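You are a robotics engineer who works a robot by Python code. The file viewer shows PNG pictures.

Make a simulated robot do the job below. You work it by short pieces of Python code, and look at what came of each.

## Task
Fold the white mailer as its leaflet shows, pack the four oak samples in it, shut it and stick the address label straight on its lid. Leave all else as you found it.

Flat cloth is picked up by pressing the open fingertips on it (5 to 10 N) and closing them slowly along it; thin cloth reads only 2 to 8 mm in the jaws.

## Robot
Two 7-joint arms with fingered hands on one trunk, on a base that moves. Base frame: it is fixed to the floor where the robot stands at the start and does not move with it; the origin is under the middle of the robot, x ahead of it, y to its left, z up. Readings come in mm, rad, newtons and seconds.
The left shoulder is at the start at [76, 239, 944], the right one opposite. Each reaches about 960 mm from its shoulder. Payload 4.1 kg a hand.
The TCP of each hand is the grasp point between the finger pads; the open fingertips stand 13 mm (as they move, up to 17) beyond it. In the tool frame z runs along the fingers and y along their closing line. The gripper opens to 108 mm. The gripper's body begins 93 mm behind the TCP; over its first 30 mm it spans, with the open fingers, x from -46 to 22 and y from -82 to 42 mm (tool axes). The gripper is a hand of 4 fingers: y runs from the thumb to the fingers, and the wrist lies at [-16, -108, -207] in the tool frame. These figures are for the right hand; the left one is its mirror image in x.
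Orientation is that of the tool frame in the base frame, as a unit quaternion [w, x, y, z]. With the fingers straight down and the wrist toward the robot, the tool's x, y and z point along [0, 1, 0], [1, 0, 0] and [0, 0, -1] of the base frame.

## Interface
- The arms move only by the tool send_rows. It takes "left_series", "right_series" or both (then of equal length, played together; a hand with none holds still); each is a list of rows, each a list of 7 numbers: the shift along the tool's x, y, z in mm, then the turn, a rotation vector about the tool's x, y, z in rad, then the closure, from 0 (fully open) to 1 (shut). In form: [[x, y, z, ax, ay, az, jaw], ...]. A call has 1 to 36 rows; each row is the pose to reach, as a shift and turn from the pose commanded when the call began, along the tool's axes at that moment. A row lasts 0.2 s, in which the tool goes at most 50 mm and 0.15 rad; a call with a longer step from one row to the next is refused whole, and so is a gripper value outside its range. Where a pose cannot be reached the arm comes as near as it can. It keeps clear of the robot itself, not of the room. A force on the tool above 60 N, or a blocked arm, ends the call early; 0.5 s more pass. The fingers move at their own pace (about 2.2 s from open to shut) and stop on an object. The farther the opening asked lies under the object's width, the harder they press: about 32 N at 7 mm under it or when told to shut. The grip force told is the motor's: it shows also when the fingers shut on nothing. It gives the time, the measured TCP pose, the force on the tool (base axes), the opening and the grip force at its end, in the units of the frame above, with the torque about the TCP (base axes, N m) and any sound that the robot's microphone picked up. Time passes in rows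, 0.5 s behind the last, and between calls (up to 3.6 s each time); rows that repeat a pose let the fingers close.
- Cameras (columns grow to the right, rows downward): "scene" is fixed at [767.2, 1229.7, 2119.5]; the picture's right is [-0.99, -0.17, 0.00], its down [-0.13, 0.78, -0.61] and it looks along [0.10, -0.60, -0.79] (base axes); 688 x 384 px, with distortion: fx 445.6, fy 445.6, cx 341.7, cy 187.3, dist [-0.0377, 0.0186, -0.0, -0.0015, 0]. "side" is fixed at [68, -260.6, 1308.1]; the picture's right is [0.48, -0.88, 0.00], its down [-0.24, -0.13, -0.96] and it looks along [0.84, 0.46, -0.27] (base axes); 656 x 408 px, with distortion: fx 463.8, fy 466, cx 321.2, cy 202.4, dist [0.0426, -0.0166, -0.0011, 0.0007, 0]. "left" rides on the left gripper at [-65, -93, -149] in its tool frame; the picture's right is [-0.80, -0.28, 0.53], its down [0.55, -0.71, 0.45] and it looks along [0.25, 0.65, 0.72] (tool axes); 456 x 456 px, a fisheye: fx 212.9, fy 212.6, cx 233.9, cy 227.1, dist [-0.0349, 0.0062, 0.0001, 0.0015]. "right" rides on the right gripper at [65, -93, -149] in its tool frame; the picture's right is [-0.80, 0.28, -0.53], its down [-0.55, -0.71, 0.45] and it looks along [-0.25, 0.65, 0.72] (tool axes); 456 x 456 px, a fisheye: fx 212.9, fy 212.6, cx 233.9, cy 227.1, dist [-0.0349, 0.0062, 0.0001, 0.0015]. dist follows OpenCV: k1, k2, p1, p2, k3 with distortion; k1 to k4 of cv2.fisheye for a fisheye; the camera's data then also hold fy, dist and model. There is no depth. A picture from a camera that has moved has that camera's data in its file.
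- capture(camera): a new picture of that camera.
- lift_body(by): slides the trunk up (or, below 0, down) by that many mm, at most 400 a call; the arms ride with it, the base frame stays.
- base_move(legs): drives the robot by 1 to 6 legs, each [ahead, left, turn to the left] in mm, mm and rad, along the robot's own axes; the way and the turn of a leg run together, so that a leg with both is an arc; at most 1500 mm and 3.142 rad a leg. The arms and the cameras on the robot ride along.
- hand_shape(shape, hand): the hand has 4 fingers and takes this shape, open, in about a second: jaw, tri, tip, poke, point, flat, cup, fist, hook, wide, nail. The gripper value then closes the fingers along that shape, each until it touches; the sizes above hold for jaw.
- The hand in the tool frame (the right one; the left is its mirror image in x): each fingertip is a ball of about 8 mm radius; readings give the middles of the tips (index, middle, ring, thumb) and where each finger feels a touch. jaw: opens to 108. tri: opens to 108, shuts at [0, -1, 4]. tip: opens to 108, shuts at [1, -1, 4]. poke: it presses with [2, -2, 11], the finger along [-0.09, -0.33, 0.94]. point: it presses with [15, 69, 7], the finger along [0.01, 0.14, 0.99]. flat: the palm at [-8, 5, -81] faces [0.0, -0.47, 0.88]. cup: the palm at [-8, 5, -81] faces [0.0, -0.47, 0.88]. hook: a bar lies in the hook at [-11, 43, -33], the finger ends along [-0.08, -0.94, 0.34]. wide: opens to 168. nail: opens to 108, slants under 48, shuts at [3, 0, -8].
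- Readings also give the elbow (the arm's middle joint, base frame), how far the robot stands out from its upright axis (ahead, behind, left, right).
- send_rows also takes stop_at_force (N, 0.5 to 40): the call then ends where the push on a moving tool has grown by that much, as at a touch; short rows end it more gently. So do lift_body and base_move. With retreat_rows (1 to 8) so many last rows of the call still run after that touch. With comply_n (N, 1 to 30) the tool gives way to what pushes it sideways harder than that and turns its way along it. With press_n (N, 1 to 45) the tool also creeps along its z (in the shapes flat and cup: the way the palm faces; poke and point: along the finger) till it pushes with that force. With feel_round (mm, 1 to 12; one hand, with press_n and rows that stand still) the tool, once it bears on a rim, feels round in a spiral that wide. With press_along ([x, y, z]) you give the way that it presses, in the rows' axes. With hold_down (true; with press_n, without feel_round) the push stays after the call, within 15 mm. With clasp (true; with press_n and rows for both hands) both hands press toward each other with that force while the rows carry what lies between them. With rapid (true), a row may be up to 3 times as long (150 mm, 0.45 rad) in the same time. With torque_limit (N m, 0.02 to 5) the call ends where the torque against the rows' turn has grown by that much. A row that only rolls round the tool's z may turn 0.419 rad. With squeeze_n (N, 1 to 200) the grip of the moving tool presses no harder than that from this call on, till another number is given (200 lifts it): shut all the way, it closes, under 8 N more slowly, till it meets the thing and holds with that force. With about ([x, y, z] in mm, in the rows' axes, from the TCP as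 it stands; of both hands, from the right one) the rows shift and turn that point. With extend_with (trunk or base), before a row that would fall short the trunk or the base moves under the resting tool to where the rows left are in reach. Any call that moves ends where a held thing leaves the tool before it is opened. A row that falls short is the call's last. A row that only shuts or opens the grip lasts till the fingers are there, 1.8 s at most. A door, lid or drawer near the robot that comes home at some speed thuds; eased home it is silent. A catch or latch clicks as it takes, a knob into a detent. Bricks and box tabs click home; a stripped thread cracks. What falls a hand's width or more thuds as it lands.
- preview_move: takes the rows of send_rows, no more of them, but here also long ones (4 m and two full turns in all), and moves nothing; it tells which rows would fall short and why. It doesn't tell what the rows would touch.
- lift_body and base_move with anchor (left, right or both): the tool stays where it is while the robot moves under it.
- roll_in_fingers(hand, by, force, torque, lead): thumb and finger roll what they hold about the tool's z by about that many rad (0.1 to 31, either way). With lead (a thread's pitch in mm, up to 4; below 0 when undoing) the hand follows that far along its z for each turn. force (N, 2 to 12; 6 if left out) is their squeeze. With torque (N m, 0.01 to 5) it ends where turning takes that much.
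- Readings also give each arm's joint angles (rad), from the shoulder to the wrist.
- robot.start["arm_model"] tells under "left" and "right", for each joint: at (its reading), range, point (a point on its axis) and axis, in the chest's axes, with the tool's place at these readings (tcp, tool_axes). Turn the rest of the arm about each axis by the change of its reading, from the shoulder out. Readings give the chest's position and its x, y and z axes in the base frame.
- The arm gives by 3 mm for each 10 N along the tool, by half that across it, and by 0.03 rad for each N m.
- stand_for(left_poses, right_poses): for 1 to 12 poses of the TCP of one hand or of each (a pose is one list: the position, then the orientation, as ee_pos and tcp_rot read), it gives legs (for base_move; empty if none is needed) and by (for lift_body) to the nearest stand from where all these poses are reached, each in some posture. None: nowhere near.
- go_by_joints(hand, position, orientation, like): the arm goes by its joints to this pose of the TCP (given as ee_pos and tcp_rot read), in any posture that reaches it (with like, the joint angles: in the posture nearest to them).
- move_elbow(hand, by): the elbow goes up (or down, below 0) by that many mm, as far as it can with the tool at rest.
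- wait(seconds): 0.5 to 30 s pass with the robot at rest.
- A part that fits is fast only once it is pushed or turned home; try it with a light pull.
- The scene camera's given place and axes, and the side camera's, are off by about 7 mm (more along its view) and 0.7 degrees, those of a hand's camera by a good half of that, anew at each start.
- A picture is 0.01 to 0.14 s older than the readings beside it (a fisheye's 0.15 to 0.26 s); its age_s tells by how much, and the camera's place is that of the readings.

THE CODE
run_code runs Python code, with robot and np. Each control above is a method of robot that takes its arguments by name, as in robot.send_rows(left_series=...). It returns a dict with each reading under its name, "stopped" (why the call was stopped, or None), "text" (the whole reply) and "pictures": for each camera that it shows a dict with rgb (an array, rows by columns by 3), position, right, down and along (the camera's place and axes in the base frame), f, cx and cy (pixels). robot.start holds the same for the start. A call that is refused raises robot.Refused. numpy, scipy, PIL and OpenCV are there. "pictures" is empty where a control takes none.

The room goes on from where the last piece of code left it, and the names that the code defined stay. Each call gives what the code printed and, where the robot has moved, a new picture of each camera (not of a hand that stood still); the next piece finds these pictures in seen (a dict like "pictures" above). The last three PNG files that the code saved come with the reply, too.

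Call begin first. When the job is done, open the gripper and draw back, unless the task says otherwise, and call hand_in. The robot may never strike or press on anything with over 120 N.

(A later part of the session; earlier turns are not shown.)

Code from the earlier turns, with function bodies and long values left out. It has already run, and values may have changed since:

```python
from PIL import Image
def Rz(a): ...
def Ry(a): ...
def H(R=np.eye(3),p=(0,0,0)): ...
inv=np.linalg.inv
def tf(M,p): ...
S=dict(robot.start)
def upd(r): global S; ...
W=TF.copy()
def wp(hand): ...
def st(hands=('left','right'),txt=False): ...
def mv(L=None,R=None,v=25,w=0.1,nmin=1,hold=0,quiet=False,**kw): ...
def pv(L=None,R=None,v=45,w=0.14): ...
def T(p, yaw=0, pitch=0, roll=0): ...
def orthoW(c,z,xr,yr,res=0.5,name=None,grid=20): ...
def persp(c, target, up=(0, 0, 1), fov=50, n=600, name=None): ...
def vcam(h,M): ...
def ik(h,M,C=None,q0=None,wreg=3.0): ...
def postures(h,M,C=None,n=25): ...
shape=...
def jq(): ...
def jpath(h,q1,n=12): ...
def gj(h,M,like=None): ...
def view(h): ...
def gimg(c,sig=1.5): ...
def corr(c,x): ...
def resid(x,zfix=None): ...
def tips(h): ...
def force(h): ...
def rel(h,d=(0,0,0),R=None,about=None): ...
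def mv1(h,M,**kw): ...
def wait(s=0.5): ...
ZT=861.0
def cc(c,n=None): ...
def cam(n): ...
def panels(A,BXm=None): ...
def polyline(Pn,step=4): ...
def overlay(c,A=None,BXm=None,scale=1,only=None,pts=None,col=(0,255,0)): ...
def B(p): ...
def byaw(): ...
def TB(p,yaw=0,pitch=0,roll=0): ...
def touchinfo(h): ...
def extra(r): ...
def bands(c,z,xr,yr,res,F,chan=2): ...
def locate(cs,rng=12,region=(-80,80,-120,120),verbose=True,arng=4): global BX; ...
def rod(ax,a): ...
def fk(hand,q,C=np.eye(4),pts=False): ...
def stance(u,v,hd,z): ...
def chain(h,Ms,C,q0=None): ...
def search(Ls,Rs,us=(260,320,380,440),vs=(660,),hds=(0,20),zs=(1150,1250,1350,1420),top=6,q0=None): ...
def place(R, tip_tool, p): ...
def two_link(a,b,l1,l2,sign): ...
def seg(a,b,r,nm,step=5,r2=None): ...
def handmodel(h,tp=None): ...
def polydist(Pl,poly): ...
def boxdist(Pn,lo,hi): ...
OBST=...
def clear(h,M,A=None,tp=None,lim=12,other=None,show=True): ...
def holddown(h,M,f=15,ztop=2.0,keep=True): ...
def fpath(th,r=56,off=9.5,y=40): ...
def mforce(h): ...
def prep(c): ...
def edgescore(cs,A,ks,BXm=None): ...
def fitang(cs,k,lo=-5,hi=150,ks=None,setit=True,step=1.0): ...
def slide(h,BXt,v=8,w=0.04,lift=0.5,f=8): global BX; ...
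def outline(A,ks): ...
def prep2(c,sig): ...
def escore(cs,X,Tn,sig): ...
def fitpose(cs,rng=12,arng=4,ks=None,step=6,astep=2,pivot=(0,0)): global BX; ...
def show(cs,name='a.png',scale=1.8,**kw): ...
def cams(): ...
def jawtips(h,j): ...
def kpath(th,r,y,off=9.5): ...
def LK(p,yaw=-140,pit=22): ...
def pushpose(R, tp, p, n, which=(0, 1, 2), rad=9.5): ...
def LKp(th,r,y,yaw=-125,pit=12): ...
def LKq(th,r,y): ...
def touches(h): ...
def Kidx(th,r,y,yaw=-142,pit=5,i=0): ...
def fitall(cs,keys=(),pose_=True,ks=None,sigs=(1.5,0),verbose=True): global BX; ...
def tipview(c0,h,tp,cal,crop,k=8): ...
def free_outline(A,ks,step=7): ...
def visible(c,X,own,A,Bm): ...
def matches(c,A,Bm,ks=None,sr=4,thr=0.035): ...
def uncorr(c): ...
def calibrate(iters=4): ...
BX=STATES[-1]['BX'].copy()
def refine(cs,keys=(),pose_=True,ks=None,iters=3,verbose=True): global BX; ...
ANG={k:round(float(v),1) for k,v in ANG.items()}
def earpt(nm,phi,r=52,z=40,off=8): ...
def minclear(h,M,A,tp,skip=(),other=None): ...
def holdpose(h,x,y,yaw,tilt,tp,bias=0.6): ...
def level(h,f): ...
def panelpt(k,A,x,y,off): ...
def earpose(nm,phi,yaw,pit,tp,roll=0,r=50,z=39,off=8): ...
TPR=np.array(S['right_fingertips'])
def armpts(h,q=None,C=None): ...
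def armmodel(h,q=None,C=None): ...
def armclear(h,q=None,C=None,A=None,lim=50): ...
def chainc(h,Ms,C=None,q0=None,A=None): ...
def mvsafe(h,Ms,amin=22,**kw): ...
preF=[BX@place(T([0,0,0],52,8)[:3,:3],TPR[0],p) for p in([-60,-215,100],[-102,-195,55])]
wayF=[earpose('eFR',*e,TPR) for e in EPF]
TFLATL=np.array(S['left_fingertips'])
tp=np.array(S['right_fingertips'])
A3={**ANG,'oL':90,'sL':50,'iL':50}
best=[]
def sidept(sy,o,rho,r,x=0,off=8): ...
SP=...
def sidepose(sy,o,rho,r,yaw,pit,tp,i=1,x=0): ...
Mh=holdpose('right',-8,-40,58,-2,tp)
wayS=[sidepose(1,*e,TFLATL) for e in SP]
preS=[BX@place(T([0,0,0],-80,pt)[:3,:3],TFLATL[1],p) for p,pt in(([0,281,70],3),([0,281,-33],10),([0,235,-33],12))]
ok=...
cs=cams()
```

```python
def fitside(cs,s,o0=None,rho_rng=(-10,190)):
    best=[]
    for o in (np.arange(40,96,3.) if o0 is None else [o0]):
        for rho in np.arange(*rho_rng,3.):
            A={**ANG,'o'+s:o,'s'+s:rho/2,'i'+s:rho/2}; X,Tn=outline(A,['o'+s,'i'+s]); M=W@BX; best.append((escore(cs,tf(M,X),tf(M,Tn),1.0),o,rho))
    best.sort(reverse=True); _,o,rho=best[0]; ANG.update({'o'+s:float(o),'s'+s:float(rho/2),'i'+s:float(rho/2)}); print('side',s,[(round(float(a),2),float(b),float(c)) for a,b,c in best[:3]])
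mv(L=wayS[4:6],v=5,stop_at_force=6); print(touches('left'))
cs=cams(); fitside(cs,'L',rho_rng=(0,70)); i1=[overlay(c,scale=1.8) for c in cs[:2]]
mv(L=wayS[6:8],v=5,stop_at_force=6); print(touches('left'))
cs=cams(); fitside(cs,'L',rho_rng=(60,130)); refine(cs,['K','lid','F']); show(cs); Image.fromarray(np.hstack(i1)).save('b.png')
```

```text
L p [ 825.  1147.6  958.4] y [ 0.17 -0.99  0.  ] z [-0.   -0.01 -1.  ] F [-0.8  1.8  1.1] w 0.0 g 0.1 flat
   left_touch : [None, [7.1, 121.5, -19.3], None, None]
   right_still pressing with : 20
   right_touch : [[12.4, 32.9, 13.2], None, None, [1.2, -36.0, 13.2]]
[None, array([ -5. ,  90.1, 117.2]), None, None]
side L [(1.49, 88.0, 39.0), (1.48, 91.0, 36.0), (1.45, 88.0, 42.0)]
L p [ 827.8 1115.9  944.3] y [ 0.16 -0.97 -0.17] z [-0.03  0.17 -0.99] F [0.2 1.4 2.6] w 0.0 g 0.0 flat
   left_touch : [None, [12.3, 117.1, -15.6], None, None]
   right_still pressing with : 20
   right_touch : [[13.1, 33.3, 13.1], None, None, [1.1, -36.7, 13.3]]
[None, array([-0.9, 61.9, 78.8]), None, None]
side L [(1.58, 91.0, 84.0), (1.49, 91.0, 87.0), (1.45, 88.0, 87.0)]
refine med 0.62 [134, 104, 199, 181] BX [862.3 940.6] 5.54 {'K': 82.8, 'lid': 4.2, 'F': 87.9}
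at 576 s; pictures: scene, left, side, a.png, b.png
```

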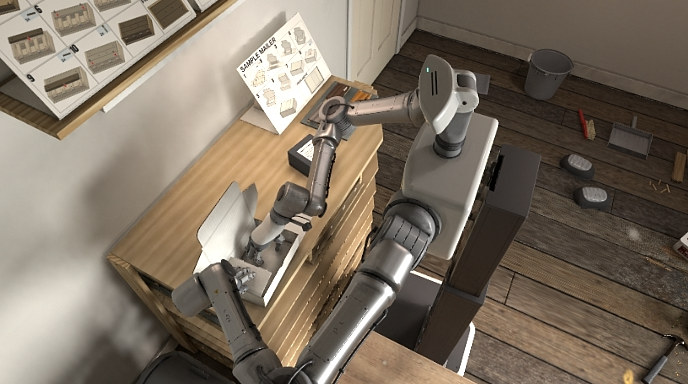

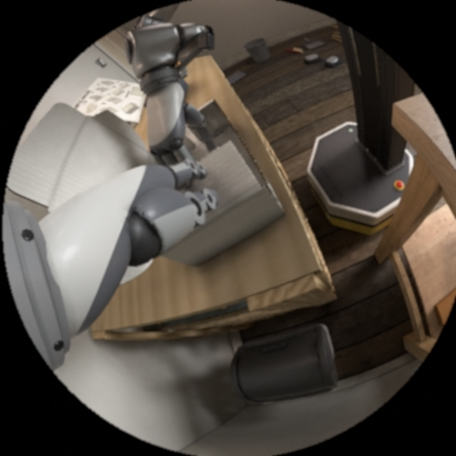

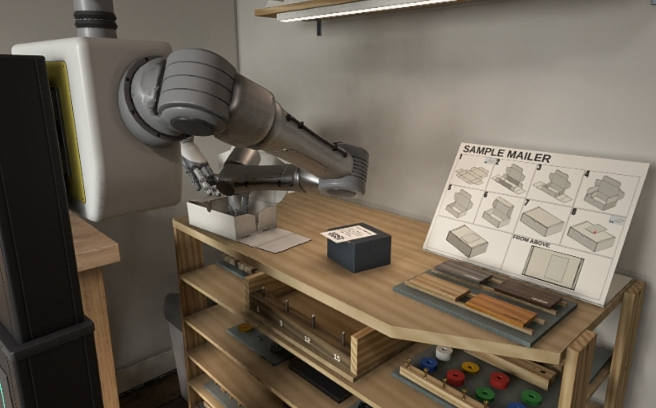

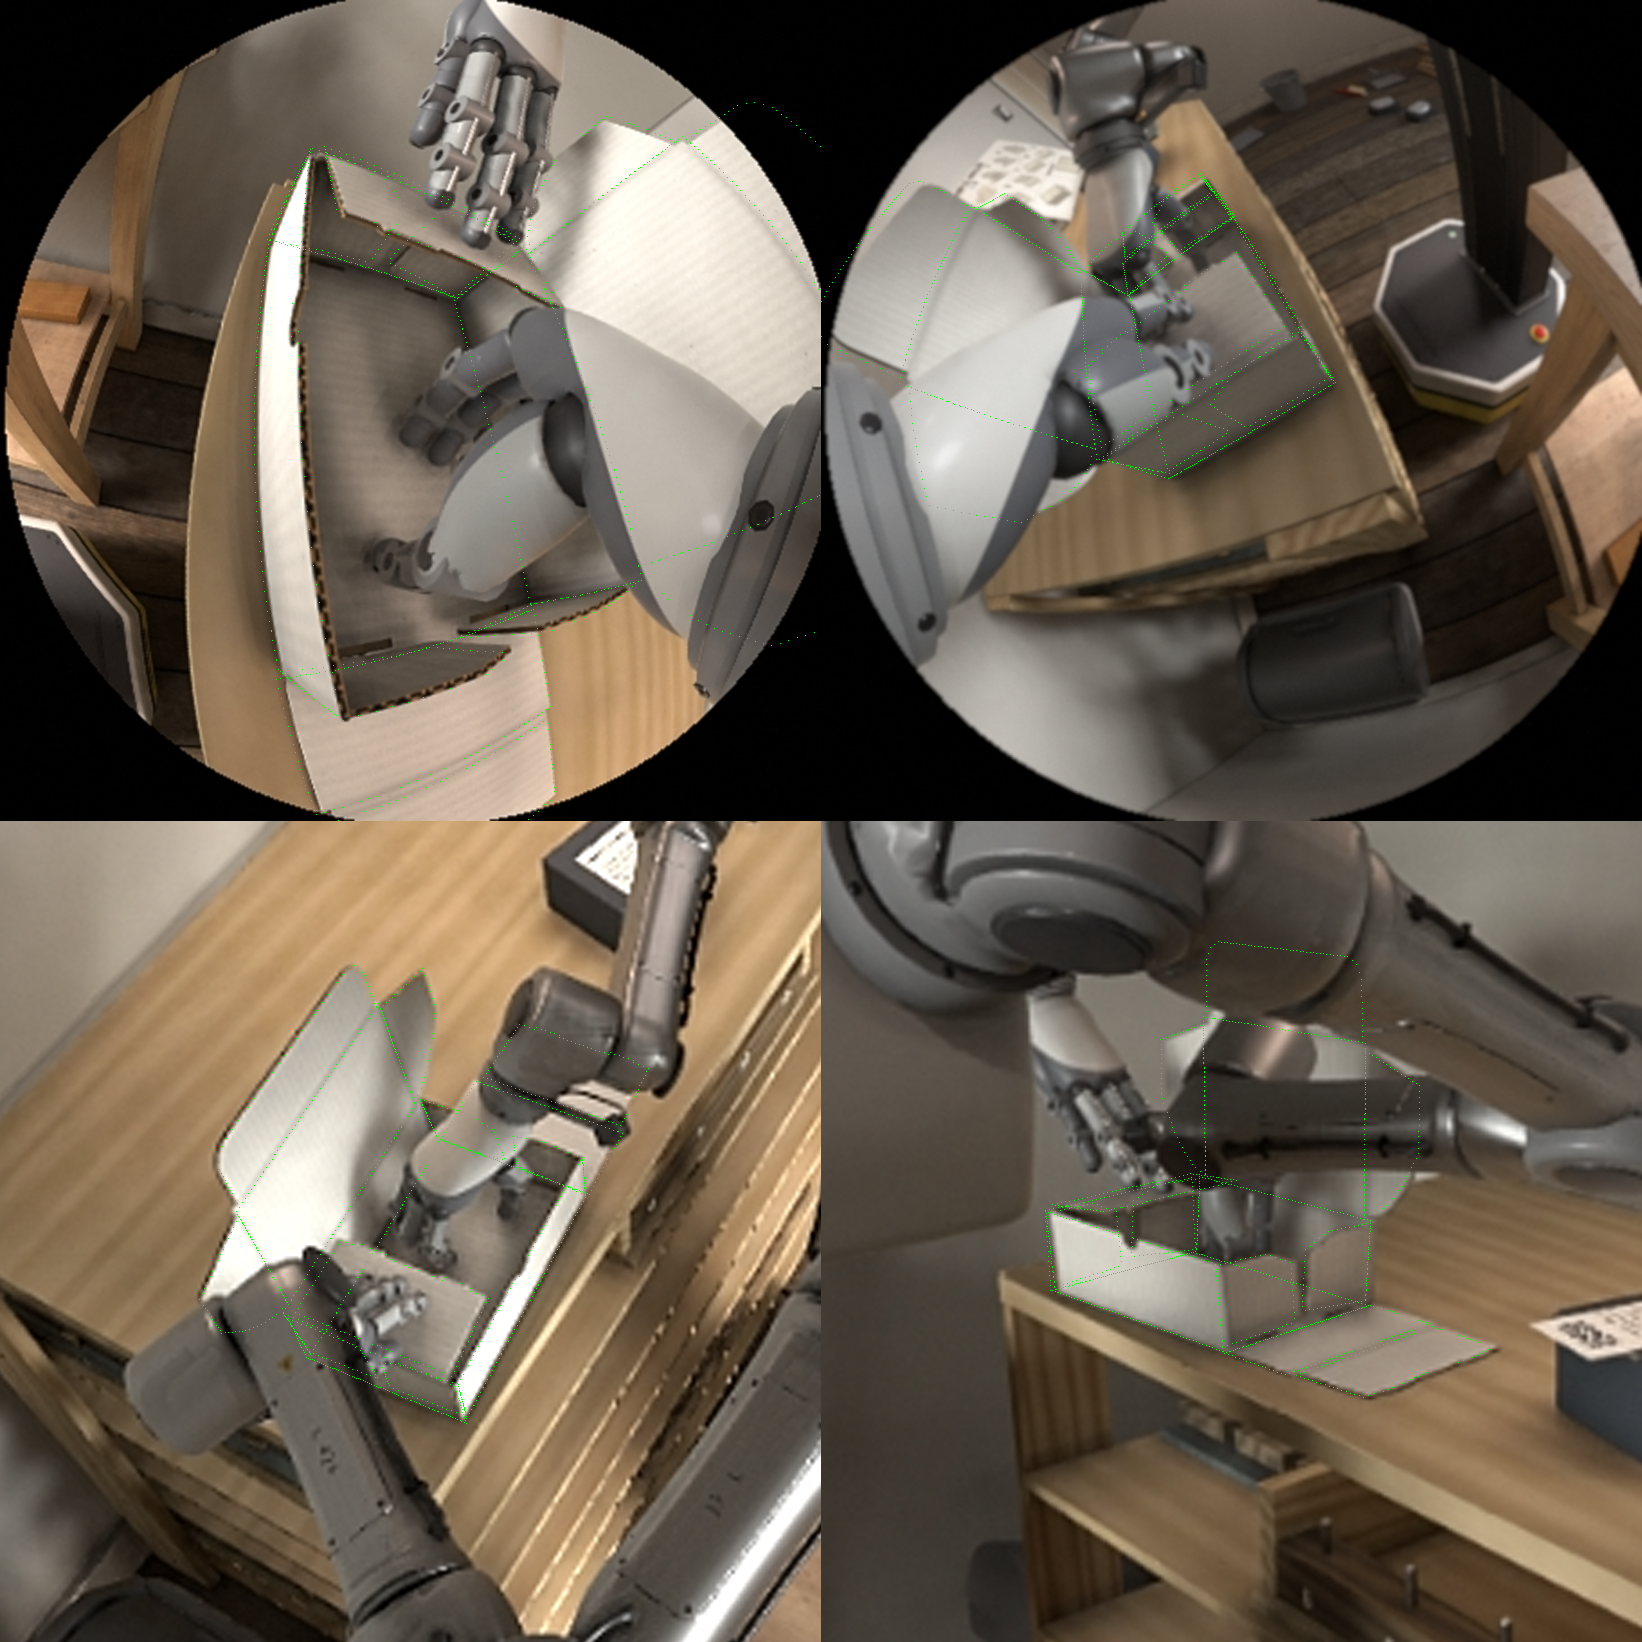

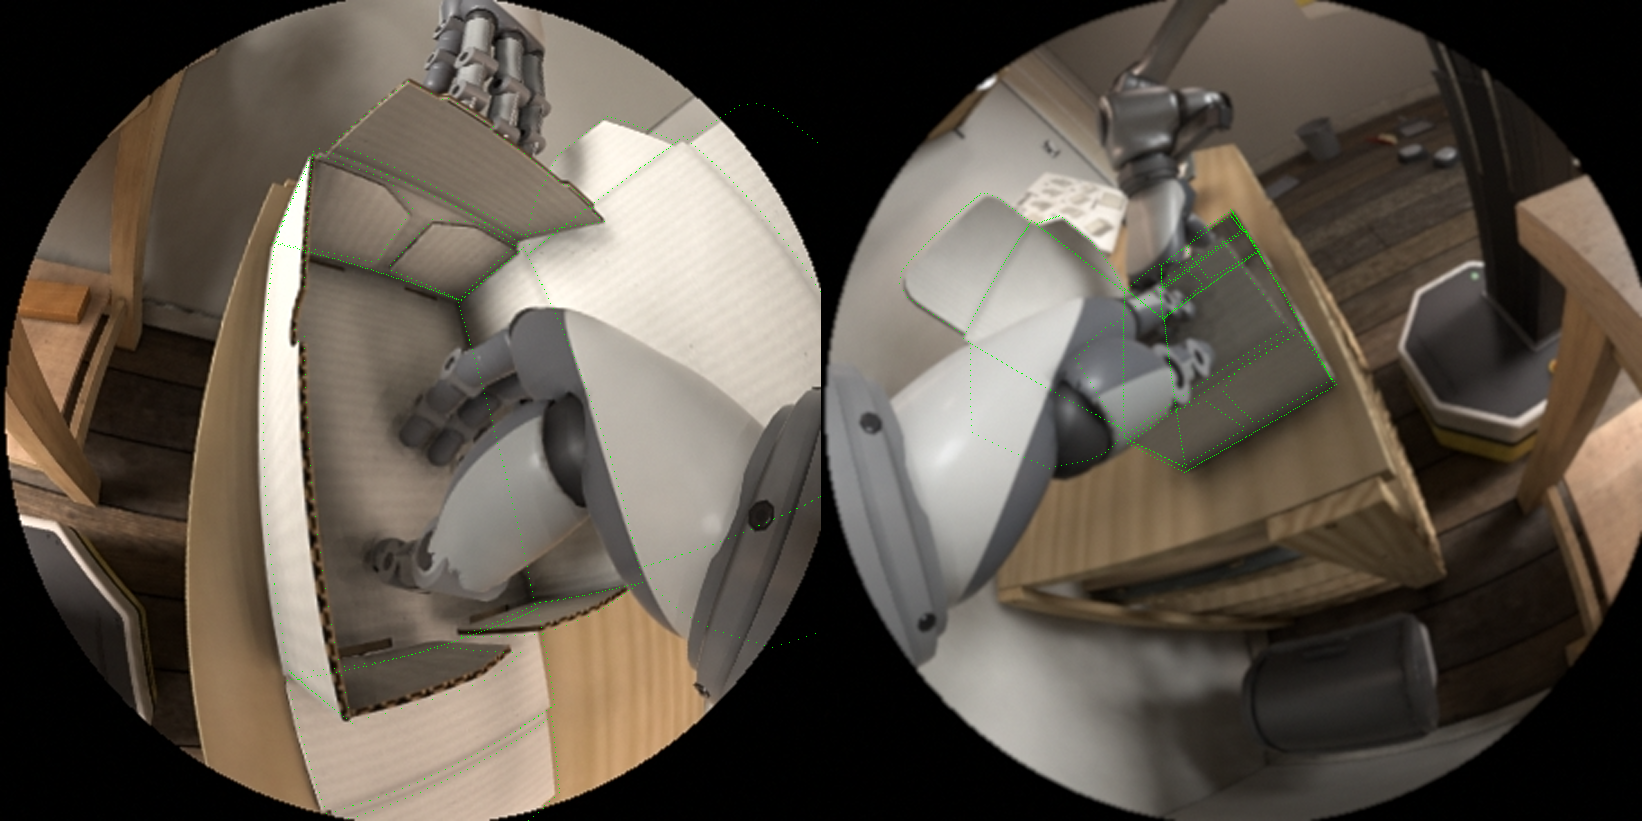

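```python
BX=H(Rz(np.radians(5.65)),[866.0,940.0,ZT]); ANG.update(K=87,lid=0,F=86)
mv(L=[sidepose(1,90,105,49,-86,-12,TFLATL),sidepose(1,90,120,50,-86,-15,TFLATL)],v=4,stop_at_force=6); print(touches('left'))
cs=cams(); fitside(cs,'L',rho_rng=(90,150)); i1=[overlay(c,scale=1.8) for c in cs[:2]]
mv(L=[sidepose(1,90,90,48,-86,-10,TFLATL),sidepose(1,85,65,48,-86,-5,TFLATL),sidepose(1,68,55,48,-86,0,TFLATL),sidepose(1,50,45,48,-86,0,TFLATL)],v=6,stop_at_force=6); print(touches('left'))
wait(0.5); cs=cams(); fitside(cs,'L',rho_rng=(10,110))
Image.fromarray(np.vstack([np.hstack(i1),np.hstack([overlay(c,scale=1.8) for c in cs[:2]])])).save('a.png')
```

```text
L p [ 828.8 1115.2  927.3] y [ 0.16 -0.95 -0.25] z [-0.04  0.25 -0.97] F [-0.4 -0.1  2.4] w 0.0 g 0.0 flat
   left_touch : [None, [12.2, 113.6, -16.4], None, None]
   right_still pressing with : 20
   right_touch : [[13.0, 33.1, 12.9], None, None, [1.3, -35.6, 12.9]]
[None, array([ 0.6, 65.1, 53.5]), None, None]
side L [(1.21, 91.0, 117.0), (1.18, 91.0, 114.0), (1.16, 94.0, 114.0)]
L p [ 819.6 1216.6  950.6] y [ 0.17 -0.99 -0.01] z [ 0.    0.01 -1.  ] F [-0.5 -1.   0. ] w 0.0 g 0.1 flat
   right_still pressing with : 20
   right_touch : [[12.8, 34.2, 12.9], None, None, [1.2, -36.0, 12.4]]
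[]
side L [(1.64, 67.0, 70.0), (1.64, 67.0, 67.0), (1.62, 64.0, 70.0)]
at 583 s; pictures: scene, left, side, a.png
```

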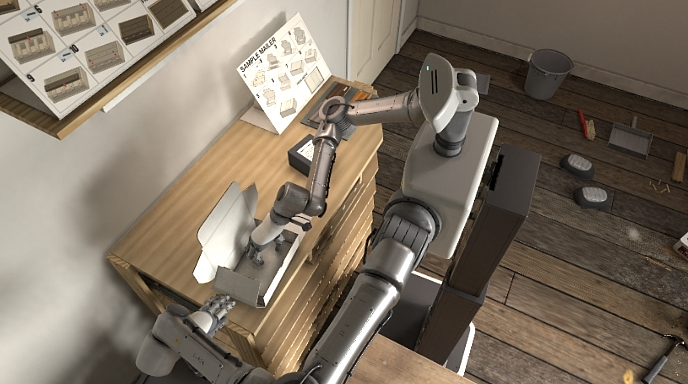

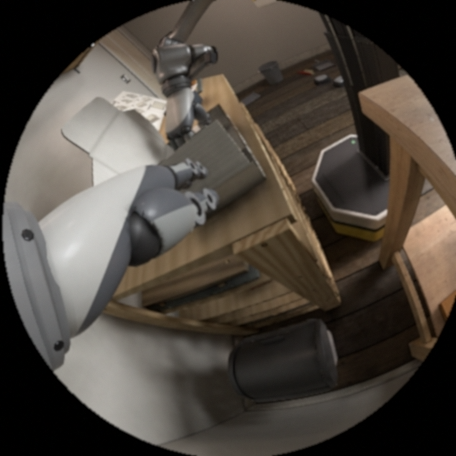

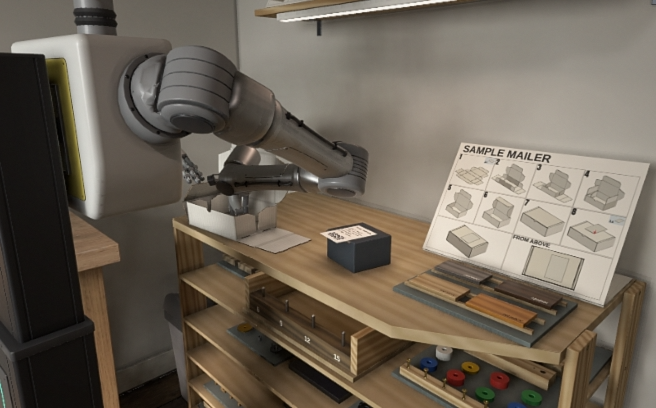

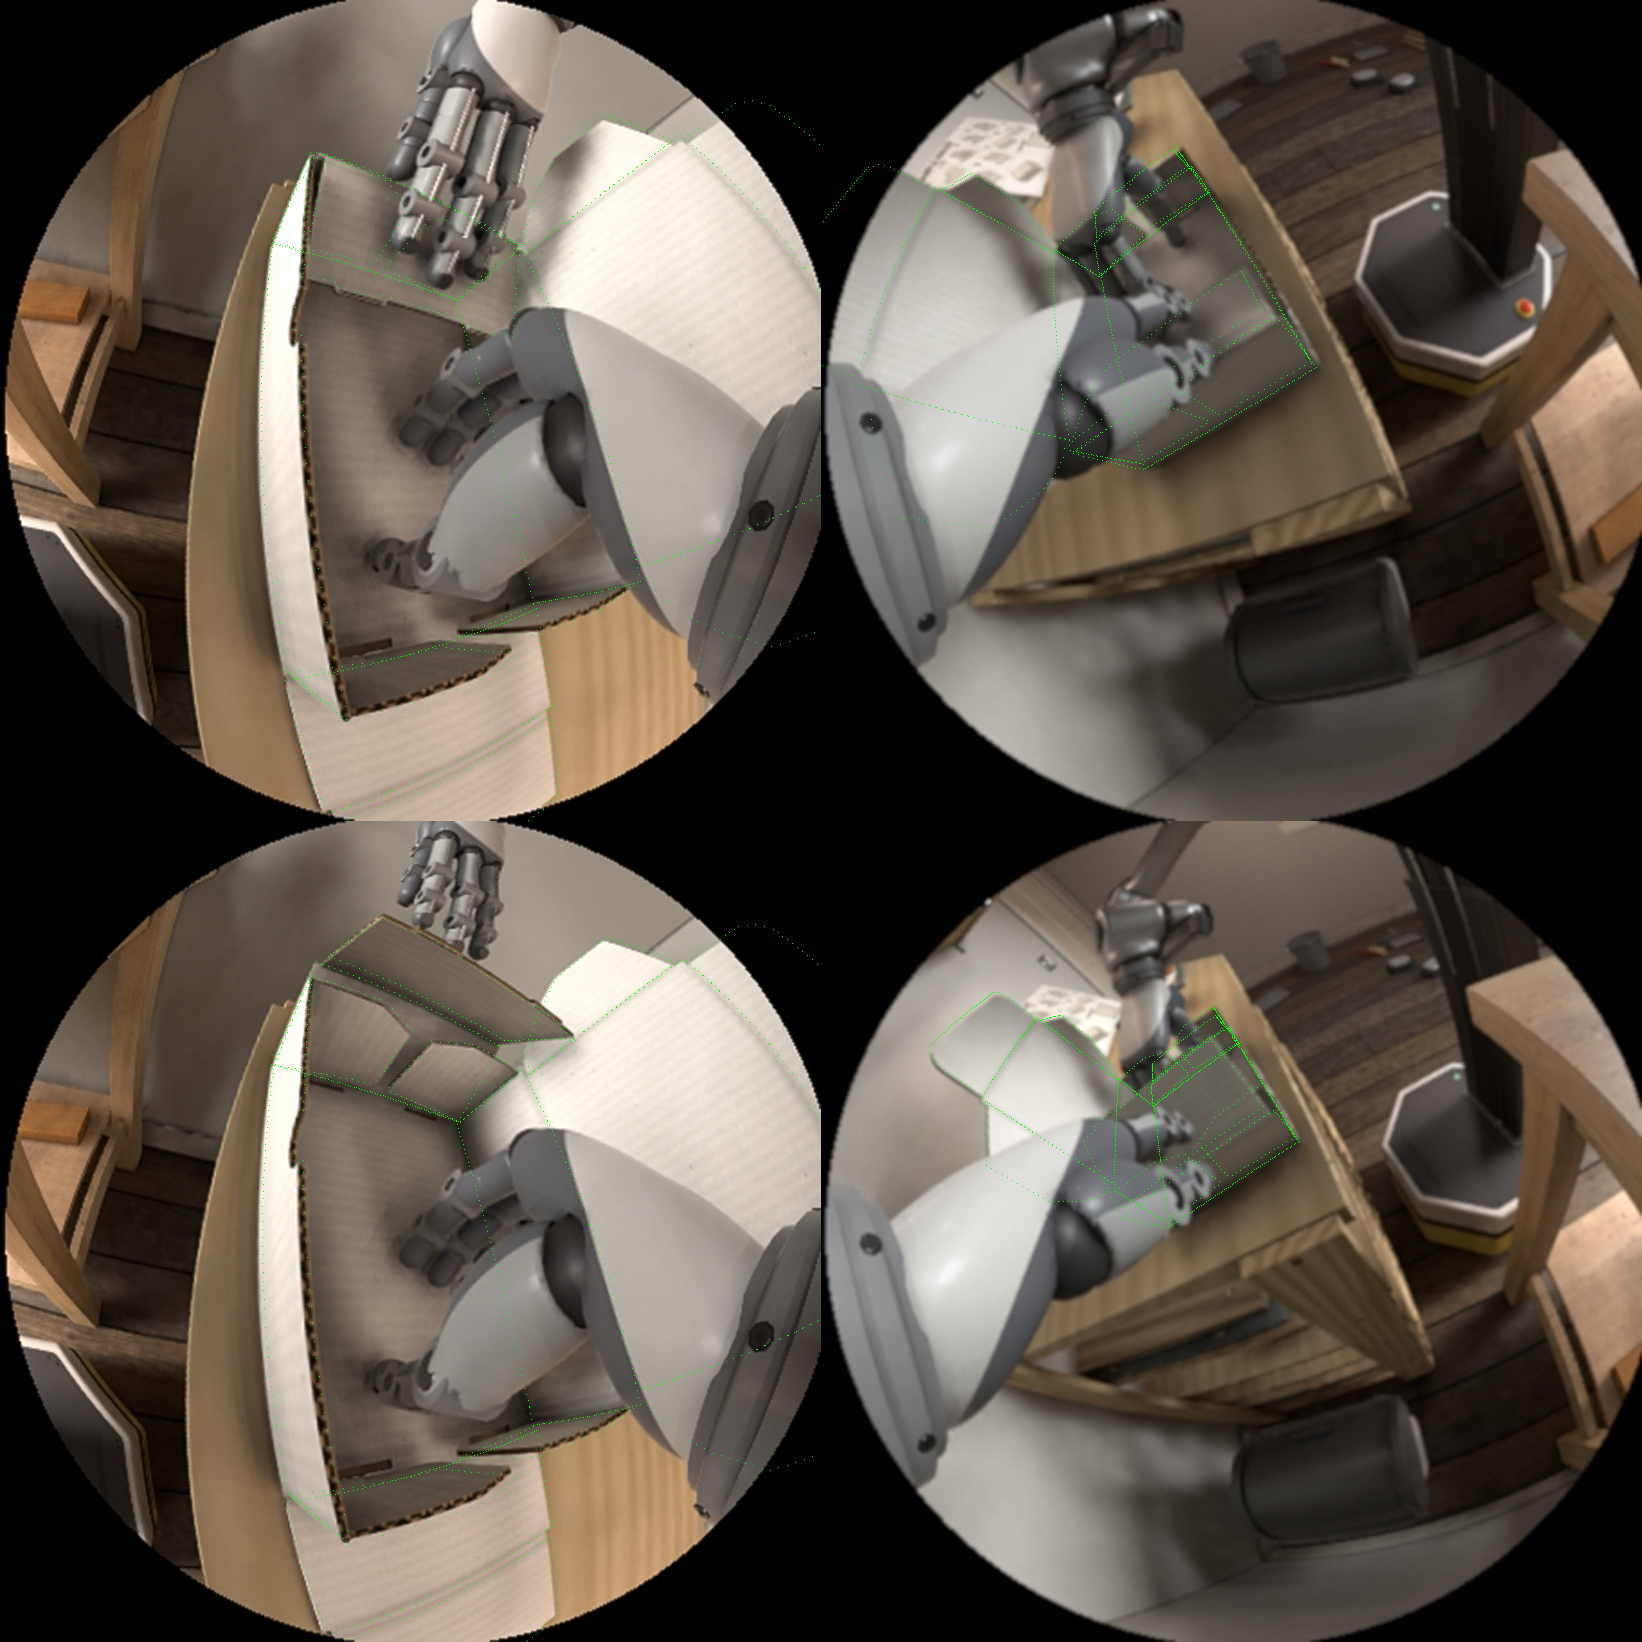

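```python
mv(L=TB([-9,190,175],-88,0),v=20,quiet=True); shape('left','jaw'); mv(L=(None,0.52),nmin=3,hold=2,quiet=True); wait(1); print(S['left_width'],S['left_fingertips'])
def rollpose(sy,o,rho,ythumb=None,r=42,d=None,off=8.0,pit=0,x=-9):
    h='left' if sy>0 else 'right'; pf=sidept(sy,o,rho,r,0,off)
    if d is None: d=ythumb-abs(pf[1])
    j=float(np.clip(1-(d-15.5)/108,0,1)); tp=jawtips(h,j); R=T([0,0,0],-90*sy,pit)[:3,:3]
    return BX@place(R,[0,tp[1][1],tp[1][2]],[x,pf[1],pf[2]]),j
RP=[dict(o=62,rho=62,d=67.3),dict(o=66,rho=69,d=67.3),dict(o=79,rho=78,d=67.3),dict(o=90,rho=90,d=67.3),dict(o=90,rho=105,d=67.3),dict(o=90,rho=120,ythumb=130),dict(o=90,rho=135,ythumb=126),dict(o=90,rho=147,ythumb=124.5),dict(o=90,rho=158,ythumb=124),dict(o=90,rho=168,ythumb=124),dict(o=90,rho=176,ythumb=124)]
wayR=[rollpose(1,**e) for e in RP]
for (M,j),e in zip(wayR,RP):
    print(round(j,2),(inv(BX)@M)[:3,3].round(1),clear('left',M,{**ANG,'oL':e['o'],'sL':e['rho']/2,'iL':e['rho']/2},jawtips('left',j),lim=9,other=wp('right'),show=False))
pv(L=wayR); chainc('left',[m for m,j in wayR[::3]])
```

```text
52.3 [[-8.1, 34.3, 4.6], [9.6, 35.0, 4.2], [27.2, 34.4, 0.4], [3.0, -33.4, 2.6]]
0.52 [ -9.  165.1 113.2] {'ring-iL': -0.0, 'idx-iL': -1.8, 'mid-iL': -1.0}
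0.52 [ -9.  152.6 111.3] {'ring-iL': 0.8, 'idx-iL': -2.0, 'mid-iL': -1.0}
0.52 [ -9.  124.  103.8] {'ring-iL': 2.2, 'idx-iL': -2.2, 'mid-iL': -1.0}
0.52 [ -9.  102.5  88. ] {'ring-iL': 3.1, 'idx-iL': -2.3, 'mid-iL': -1.0}
0.52 [ -9.  101.2  76.2] {'ring-iL': 3.4, 'idx-iL': -2.2, 'mid-iL': -1.0}
0.58 [-9.  99.5 64.5] {'thumb-eFL': 7.4, 'thumb-oL': 5.8, 'thumb-sL': 7.4, 'ring-iL': 3.5, 'idx-iL': -2.1, 'mid-iL': -1.0}
0.66 [-9.  99.8 53.7] {'thumb-eFL': 3.2, 'thumb-oL': 1.8, 'thumb-sL': 5.8, 'ring-iL': 3.0, 'idx-iL': -1.8, 'mid-iL': -1.0}
0.73 [ -9.  101.9  46.2] {'thumb-eFL': 1.6, 'thumb-oL': 0.3, 'thumb-sL': 5.8, 'ring-iL': 2.4, 'idx-iL': -1.6, 'mid-iL': -1.0}
0.79 [ -9.  104.7  40.5] {'thumb-eFL': 1.1, 'thumb-oL': -0.3, 'thumb-sL': 6.1, 'ring-iL': 1.6, 'idx-iL': -1.5, 'mid-iL': -1.0}
0.85 [ -9.  108.   36.4] {'thumb-eFL': 1.1, 'thumb-oL': -0.4, 'thumb-sL': 5.4, 'ring-iL': 0.8, 'idx-iL': -1.4, 'mid-iL': -1.0}
0.9 [ -9.  110.8  34. ] {'thumb-eFL': 1.0, 'idx-eFL': 6.8, 'ring-eKL': 7.1, 'mid-eKL': 7.2, 'thumb-oL': -0.4, 'idx-oL': 8.6, 'mid-oL': 8.9, 'thumb-sL': 6.8, 'ring-iL': 0.1, 'idx-iL': -1.4, 'mid-iL': -1.0}
every row is in reach
left fingertips at the last pose, as now bent (base frame): [[1112.0, 706.0, 891.0], [1131.0, 702.0, 891.0], [1147.0, 697.0, 895.0], [1138.0, 769.0, 893.0]]
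[ 0.27  1.4  -0.29  1.97  1.98 -1.28 -1.1 ] 0.55 0.0 [ 510. 1279. 1211.] {}
[ 0.33  1.32 -0.41  2.07  1.85 -1.2  -0.95] 0.44 0.0 [ 531. 1270. 1184.] {}
[ 0.32  1.28 -0.46  2.05  1.79 -1.16 -0.98] 0.47 0.0 [ 533. 1266. 1166.] {}
[ 0.3   1.27 -0.48  2.01  1.78 -1.15 -1.02] 0.5 0.0 [ 530. 1264. 1161.] {}
at 590 s; pictures: scene, left, side
```

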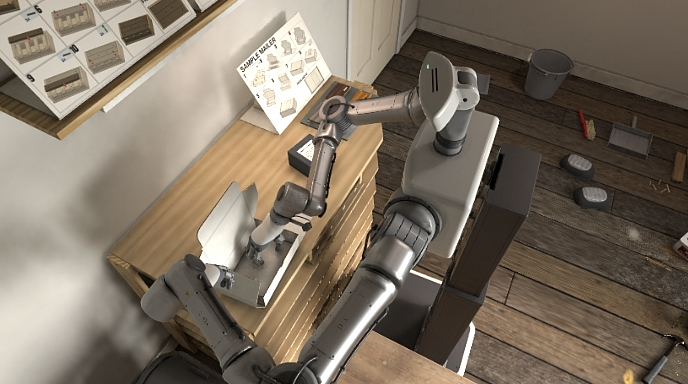

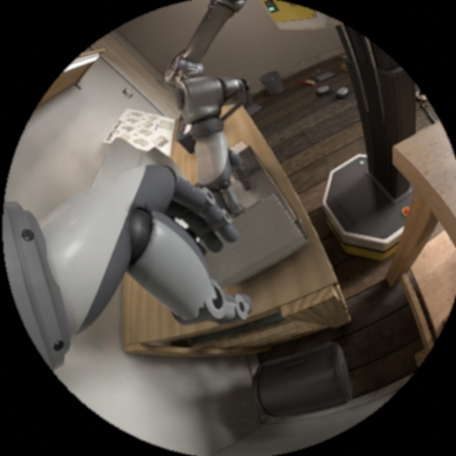

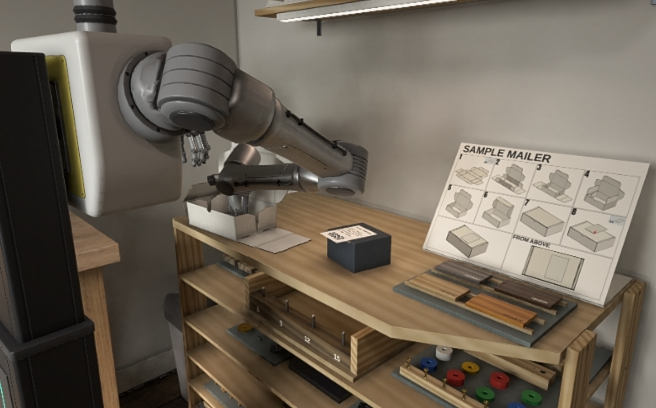

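```python
M0,j0=wayR[0]; mv(L=(H(M0[:3,:3],M0[:3,3]+[0,0,8]),j0),v=10,stop_at_force=4,quiet=True); print(S['stopped'])
mv(L=wayR[1:5],v=5,stop_at_force=8); print(touches('left'))
mv(L=wayR[5:7],v=6,stop_at_force=8,squeeze_n=15); print(touches('left'),tf(inv(BX),tips('left')))
cs=cams(); fitside(cs,'L',rho_rng=(100,170)); show(cs)
```

```text
None
L p [ 844.6 1040.3  936.8] y [ 0.1 -1.   0. ] z [ 0. -0. -1.] F [1.1 0.2 1.3] w 52.3 g 0.0 jaw
   left_touch : [None, [9.2, 30.8, 13.0], None, None]
   right_still pressing with : 20
   right_touch : [[13.1, 32.9, 12.6], None, None, [1.1, -36.5, 11.6]]
  off target left 2.6 0.005
[None, array([-2.2, 71.1, 62.9]), None, None]
L p [ 847.6 1041.1  926.5] y [ 0.1 -1.  -0. ] z [-0.  0. -1.] F [-1.3  8.6  1.6] w 30.2 g 14.9 jaw
STOPPED: stopped in row 4 (left hand): the force on the tool changed by as much as was asked; the commanded pose now lies on the row's line, as far along as the tool got
   left_touch : [[-11.5, 17.5, 11.3], [7.5, 18.2, 11.9], None, [0.6, -15.2, 2.3]]
   right_still pressing with : 20
   right_touch : [[13.4, 30.7, 13.8], None, None, [0.3, -36.0, 13.5]]
  off target left 12.1 0.005
[array([-19.9,  85. ,  54.1]), array([-0.9, 84.2, 53.5]), None, array([ -7.7, 117.6,  63.3])] [[-16.537  84.726  62.733]
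 [  1.054  81.781  61.314]
 [ 18.758  82.412  65.709]
 [ -7.226 122.997  63.381]]
side L [(1.1, 91.0, 130.0), (1.1, 91.0, 127.0), (1.09, 91.0, 139.0)]
at 598 s; pictures: scene, left, side, a.png
```

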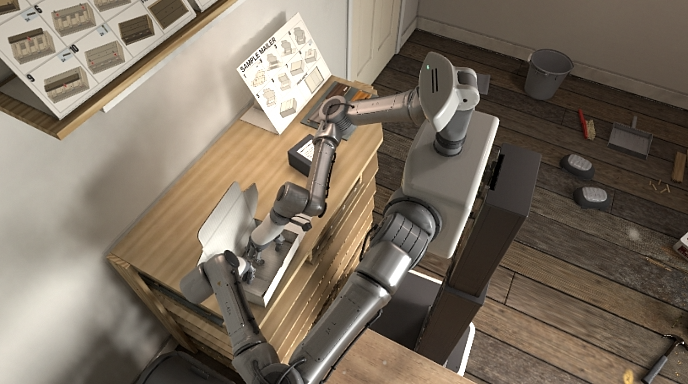

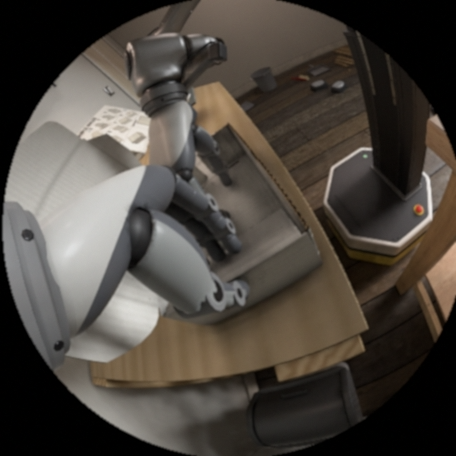

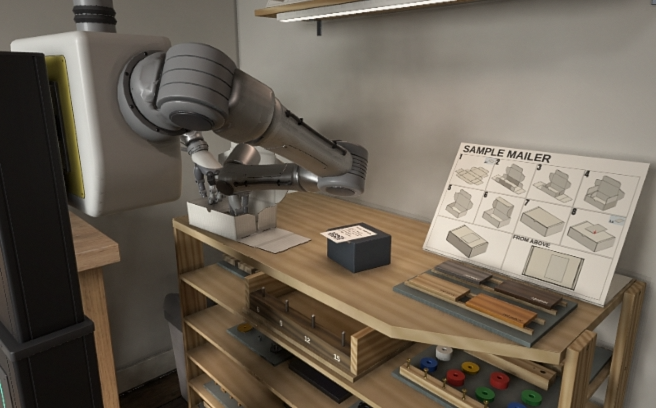

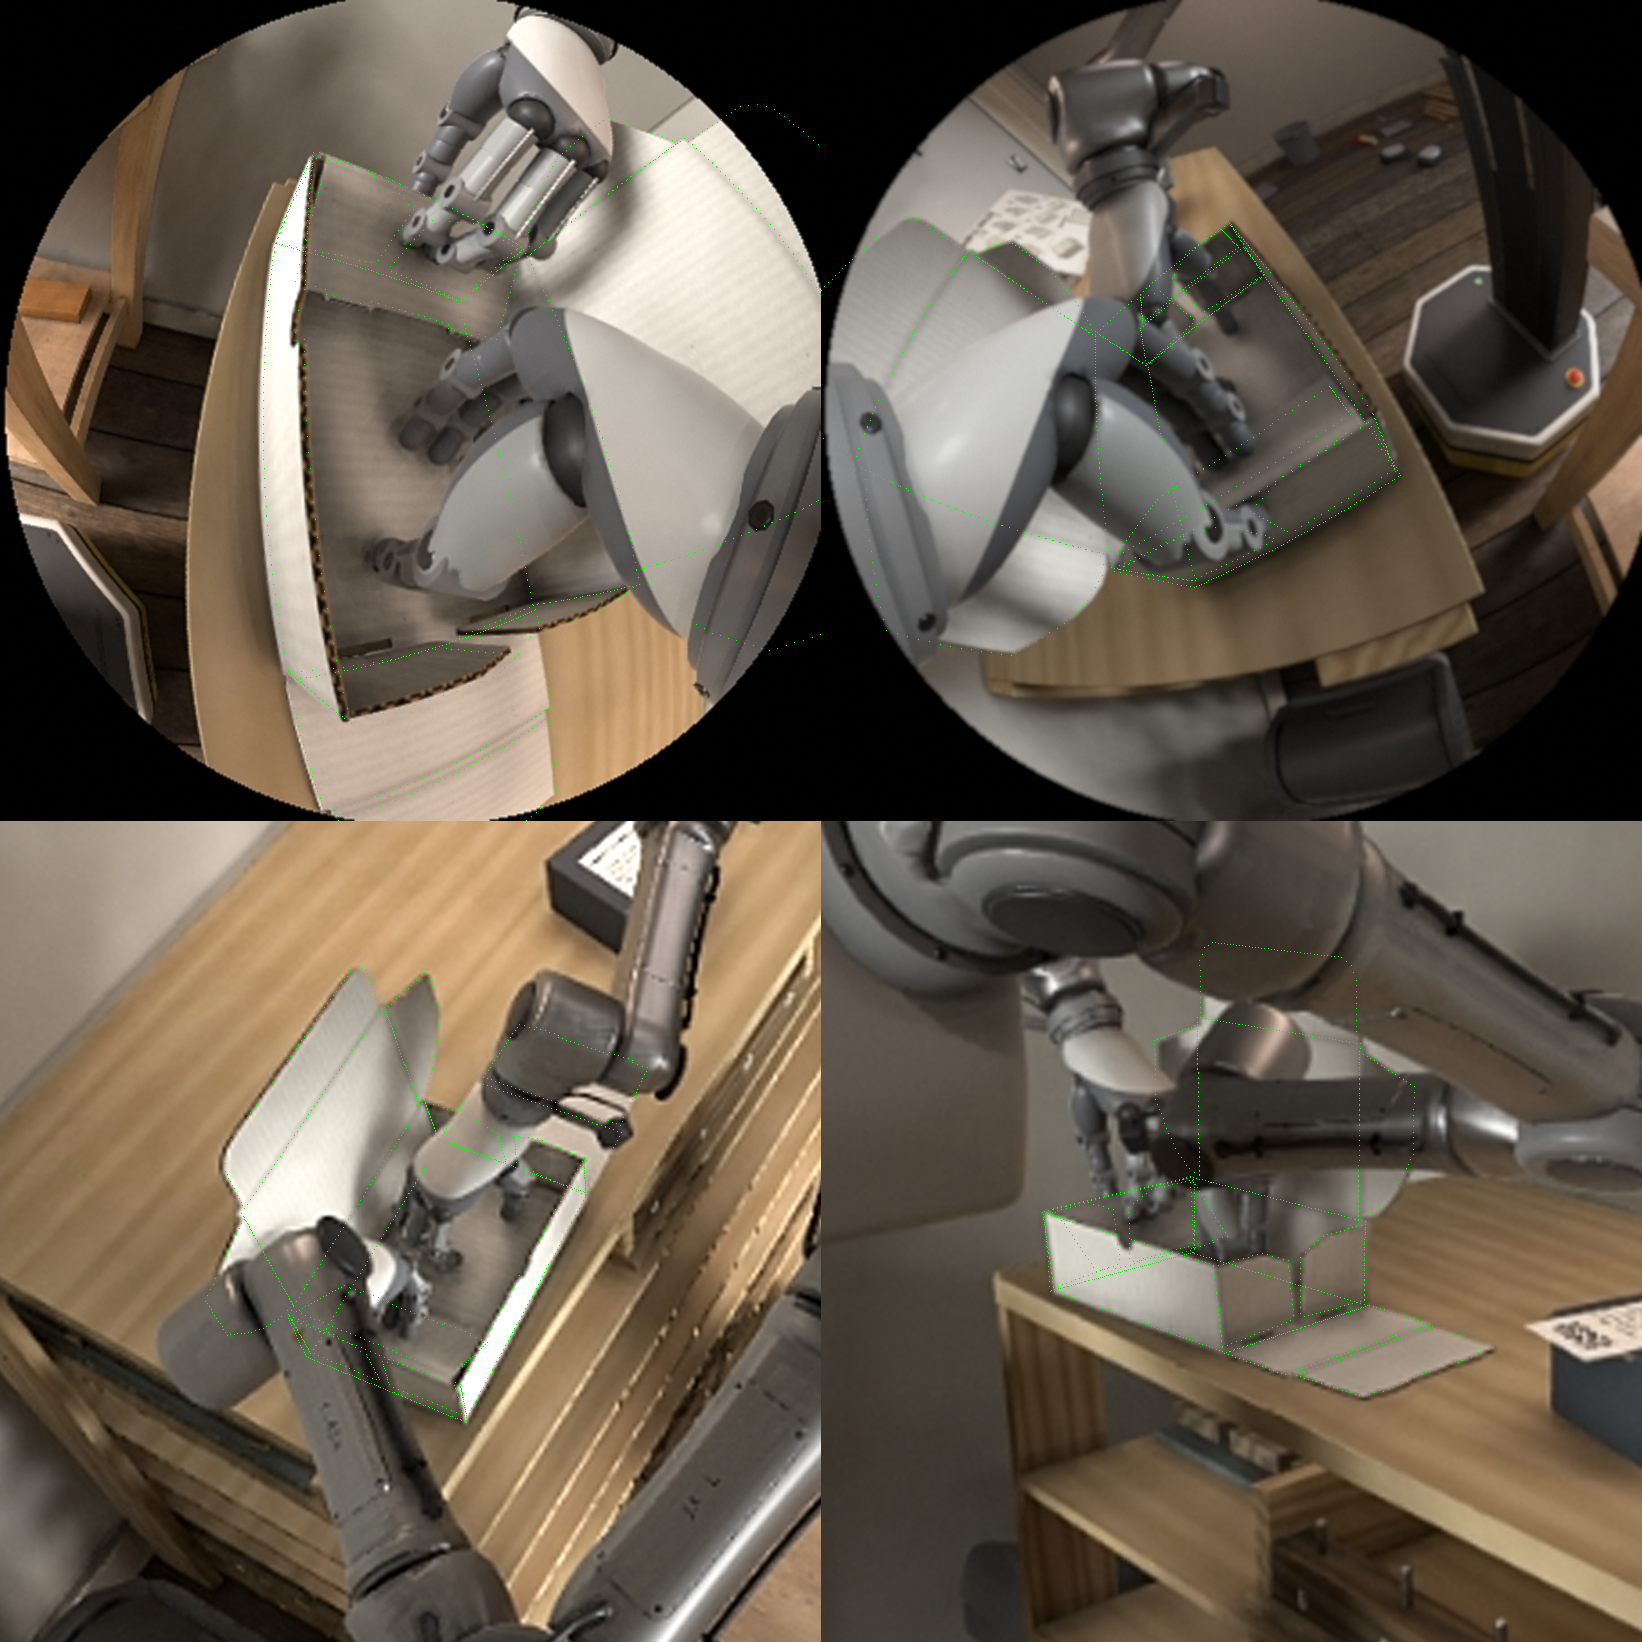

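```python
import inspect
st(); print(tips('left').round(1), touches('left'))
cs=cams(); show(cs)
for i,(M,j) in enumerate(wayR):
    Mb=inv(BX)@M
    print(i, Mb[:3,3].round(1), round(j,3), tf(Mb,jawtips('left',j)).round(1).tolist())
```

```text
L p [ 847.6 1041.1  926.5] y [ 0.1 -1.  -0. ] z [-0.  0. -1.] F [-1.3  8.6  1.6] w 30.2 g 14.9 jaw
R p [861.4 899.4 875.6] y [0.44 0.9  0.  ] z [ 0.04 -0.01 -1.  ] F [ 0.9 -2.3 20.7] w 48.1 g 0.1 jaw
STOPPED: stopped in row 4 (left hand): the force on the tool changed by as much as was asked; the commanded pose now lies on the row's line, as far along as the tool got
[[ 841.2 1022.7  923.7]
 [ 859.  1021.5  922.3]
 [ 876.6 1023.9  926.7]
 [ 846.7 1061.7  924.4]] [array([-19.9,  85. ,  54.1]), array([-0.9, 84.2, 53.5]), None, array([ -7.7, 117.6,  63.3])]
0 [ -9.  165.1 113.2] 0.52 [[-17.5, 131.5, 107.9], [1.3, 131.6, 109.2], [17.8, 130.1, 113.3], [-6.5, 199.6, 110.1]]
1 [ -9.  152.6 111.3] 0.52 [[-17.5, 119.1, 106.0], [1.3, 119.2, 107.3], [17.8, 117.6, 111.4], [-6.5, 187.1, 108.2]]
2 [ -9.  124.  103.8] 0.52 [[-17.5, 90.4, 98.5], [1.3, 90.5, 99.8], [17.8, 89.0, 103.9], [-6.5, 158.5, 100.7]]
3 [ -9.  102.5  88. ] 0.52 [[-17.5, 69.0, 82.8], [1.3, 69.1, 84.0], [17.8, 67.5, 88.2], [-6.5, 137.0, 85.0]]
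4 [ -9.  101.2  76.2] 0.52 [[-17.5, 67.7, 71.0], [1.3, 67.8, 72.2], [17.8, 66.2, 76.3], [-6.5, 135.7, 73.1]]
5 [-9.  99.5 64.5] 0.584 [[-17.5, 69.4, 59.2], [1.3, 69.6, 60.5], [17.6, 67.9, 64.7], [-7.1, 130.8, 61.4]]
6 [-9.  99.8 53.7] 0.664 [[-17.6, 74.1, 48.5], [1.3, 74.2, 49.7], [17.7, 72.7, 53.9], [-7.6, 126.8, 50.6]]
7 [ -9.  101.9  46.2] 0.729 [[-17.7, 79.7, 41.1], [1.2, 79.7, 42.2], [17.9, 78.4, 46.4], [-8.1, 125.3, 43.1]]
8 [ -9.  104.7  40.5] 0.791 [[-17.7, 86.1, 35.5], [1.2, 86.0, 36.5], [18.0, 84.9, 40.6], [-8.5, 124.7, 37.4]]
9 [ -9.  108.   36.4] 0.852 [[-17.8, 92.7, 31.6], [1.1, 92.5, 32.4], [18.2, 91.5, 36.5], [-9.0, 124.6, 33.3]]
10 [ -9.  110.8  34. ] 0.904 [[-17.9, 98.4, 29.3], [1.1, 98.1, 30.0], [18.3, 97.3, 34.1], [-9.3, 124.6, 31.0]]
at 598 s; pictures: a.png
```

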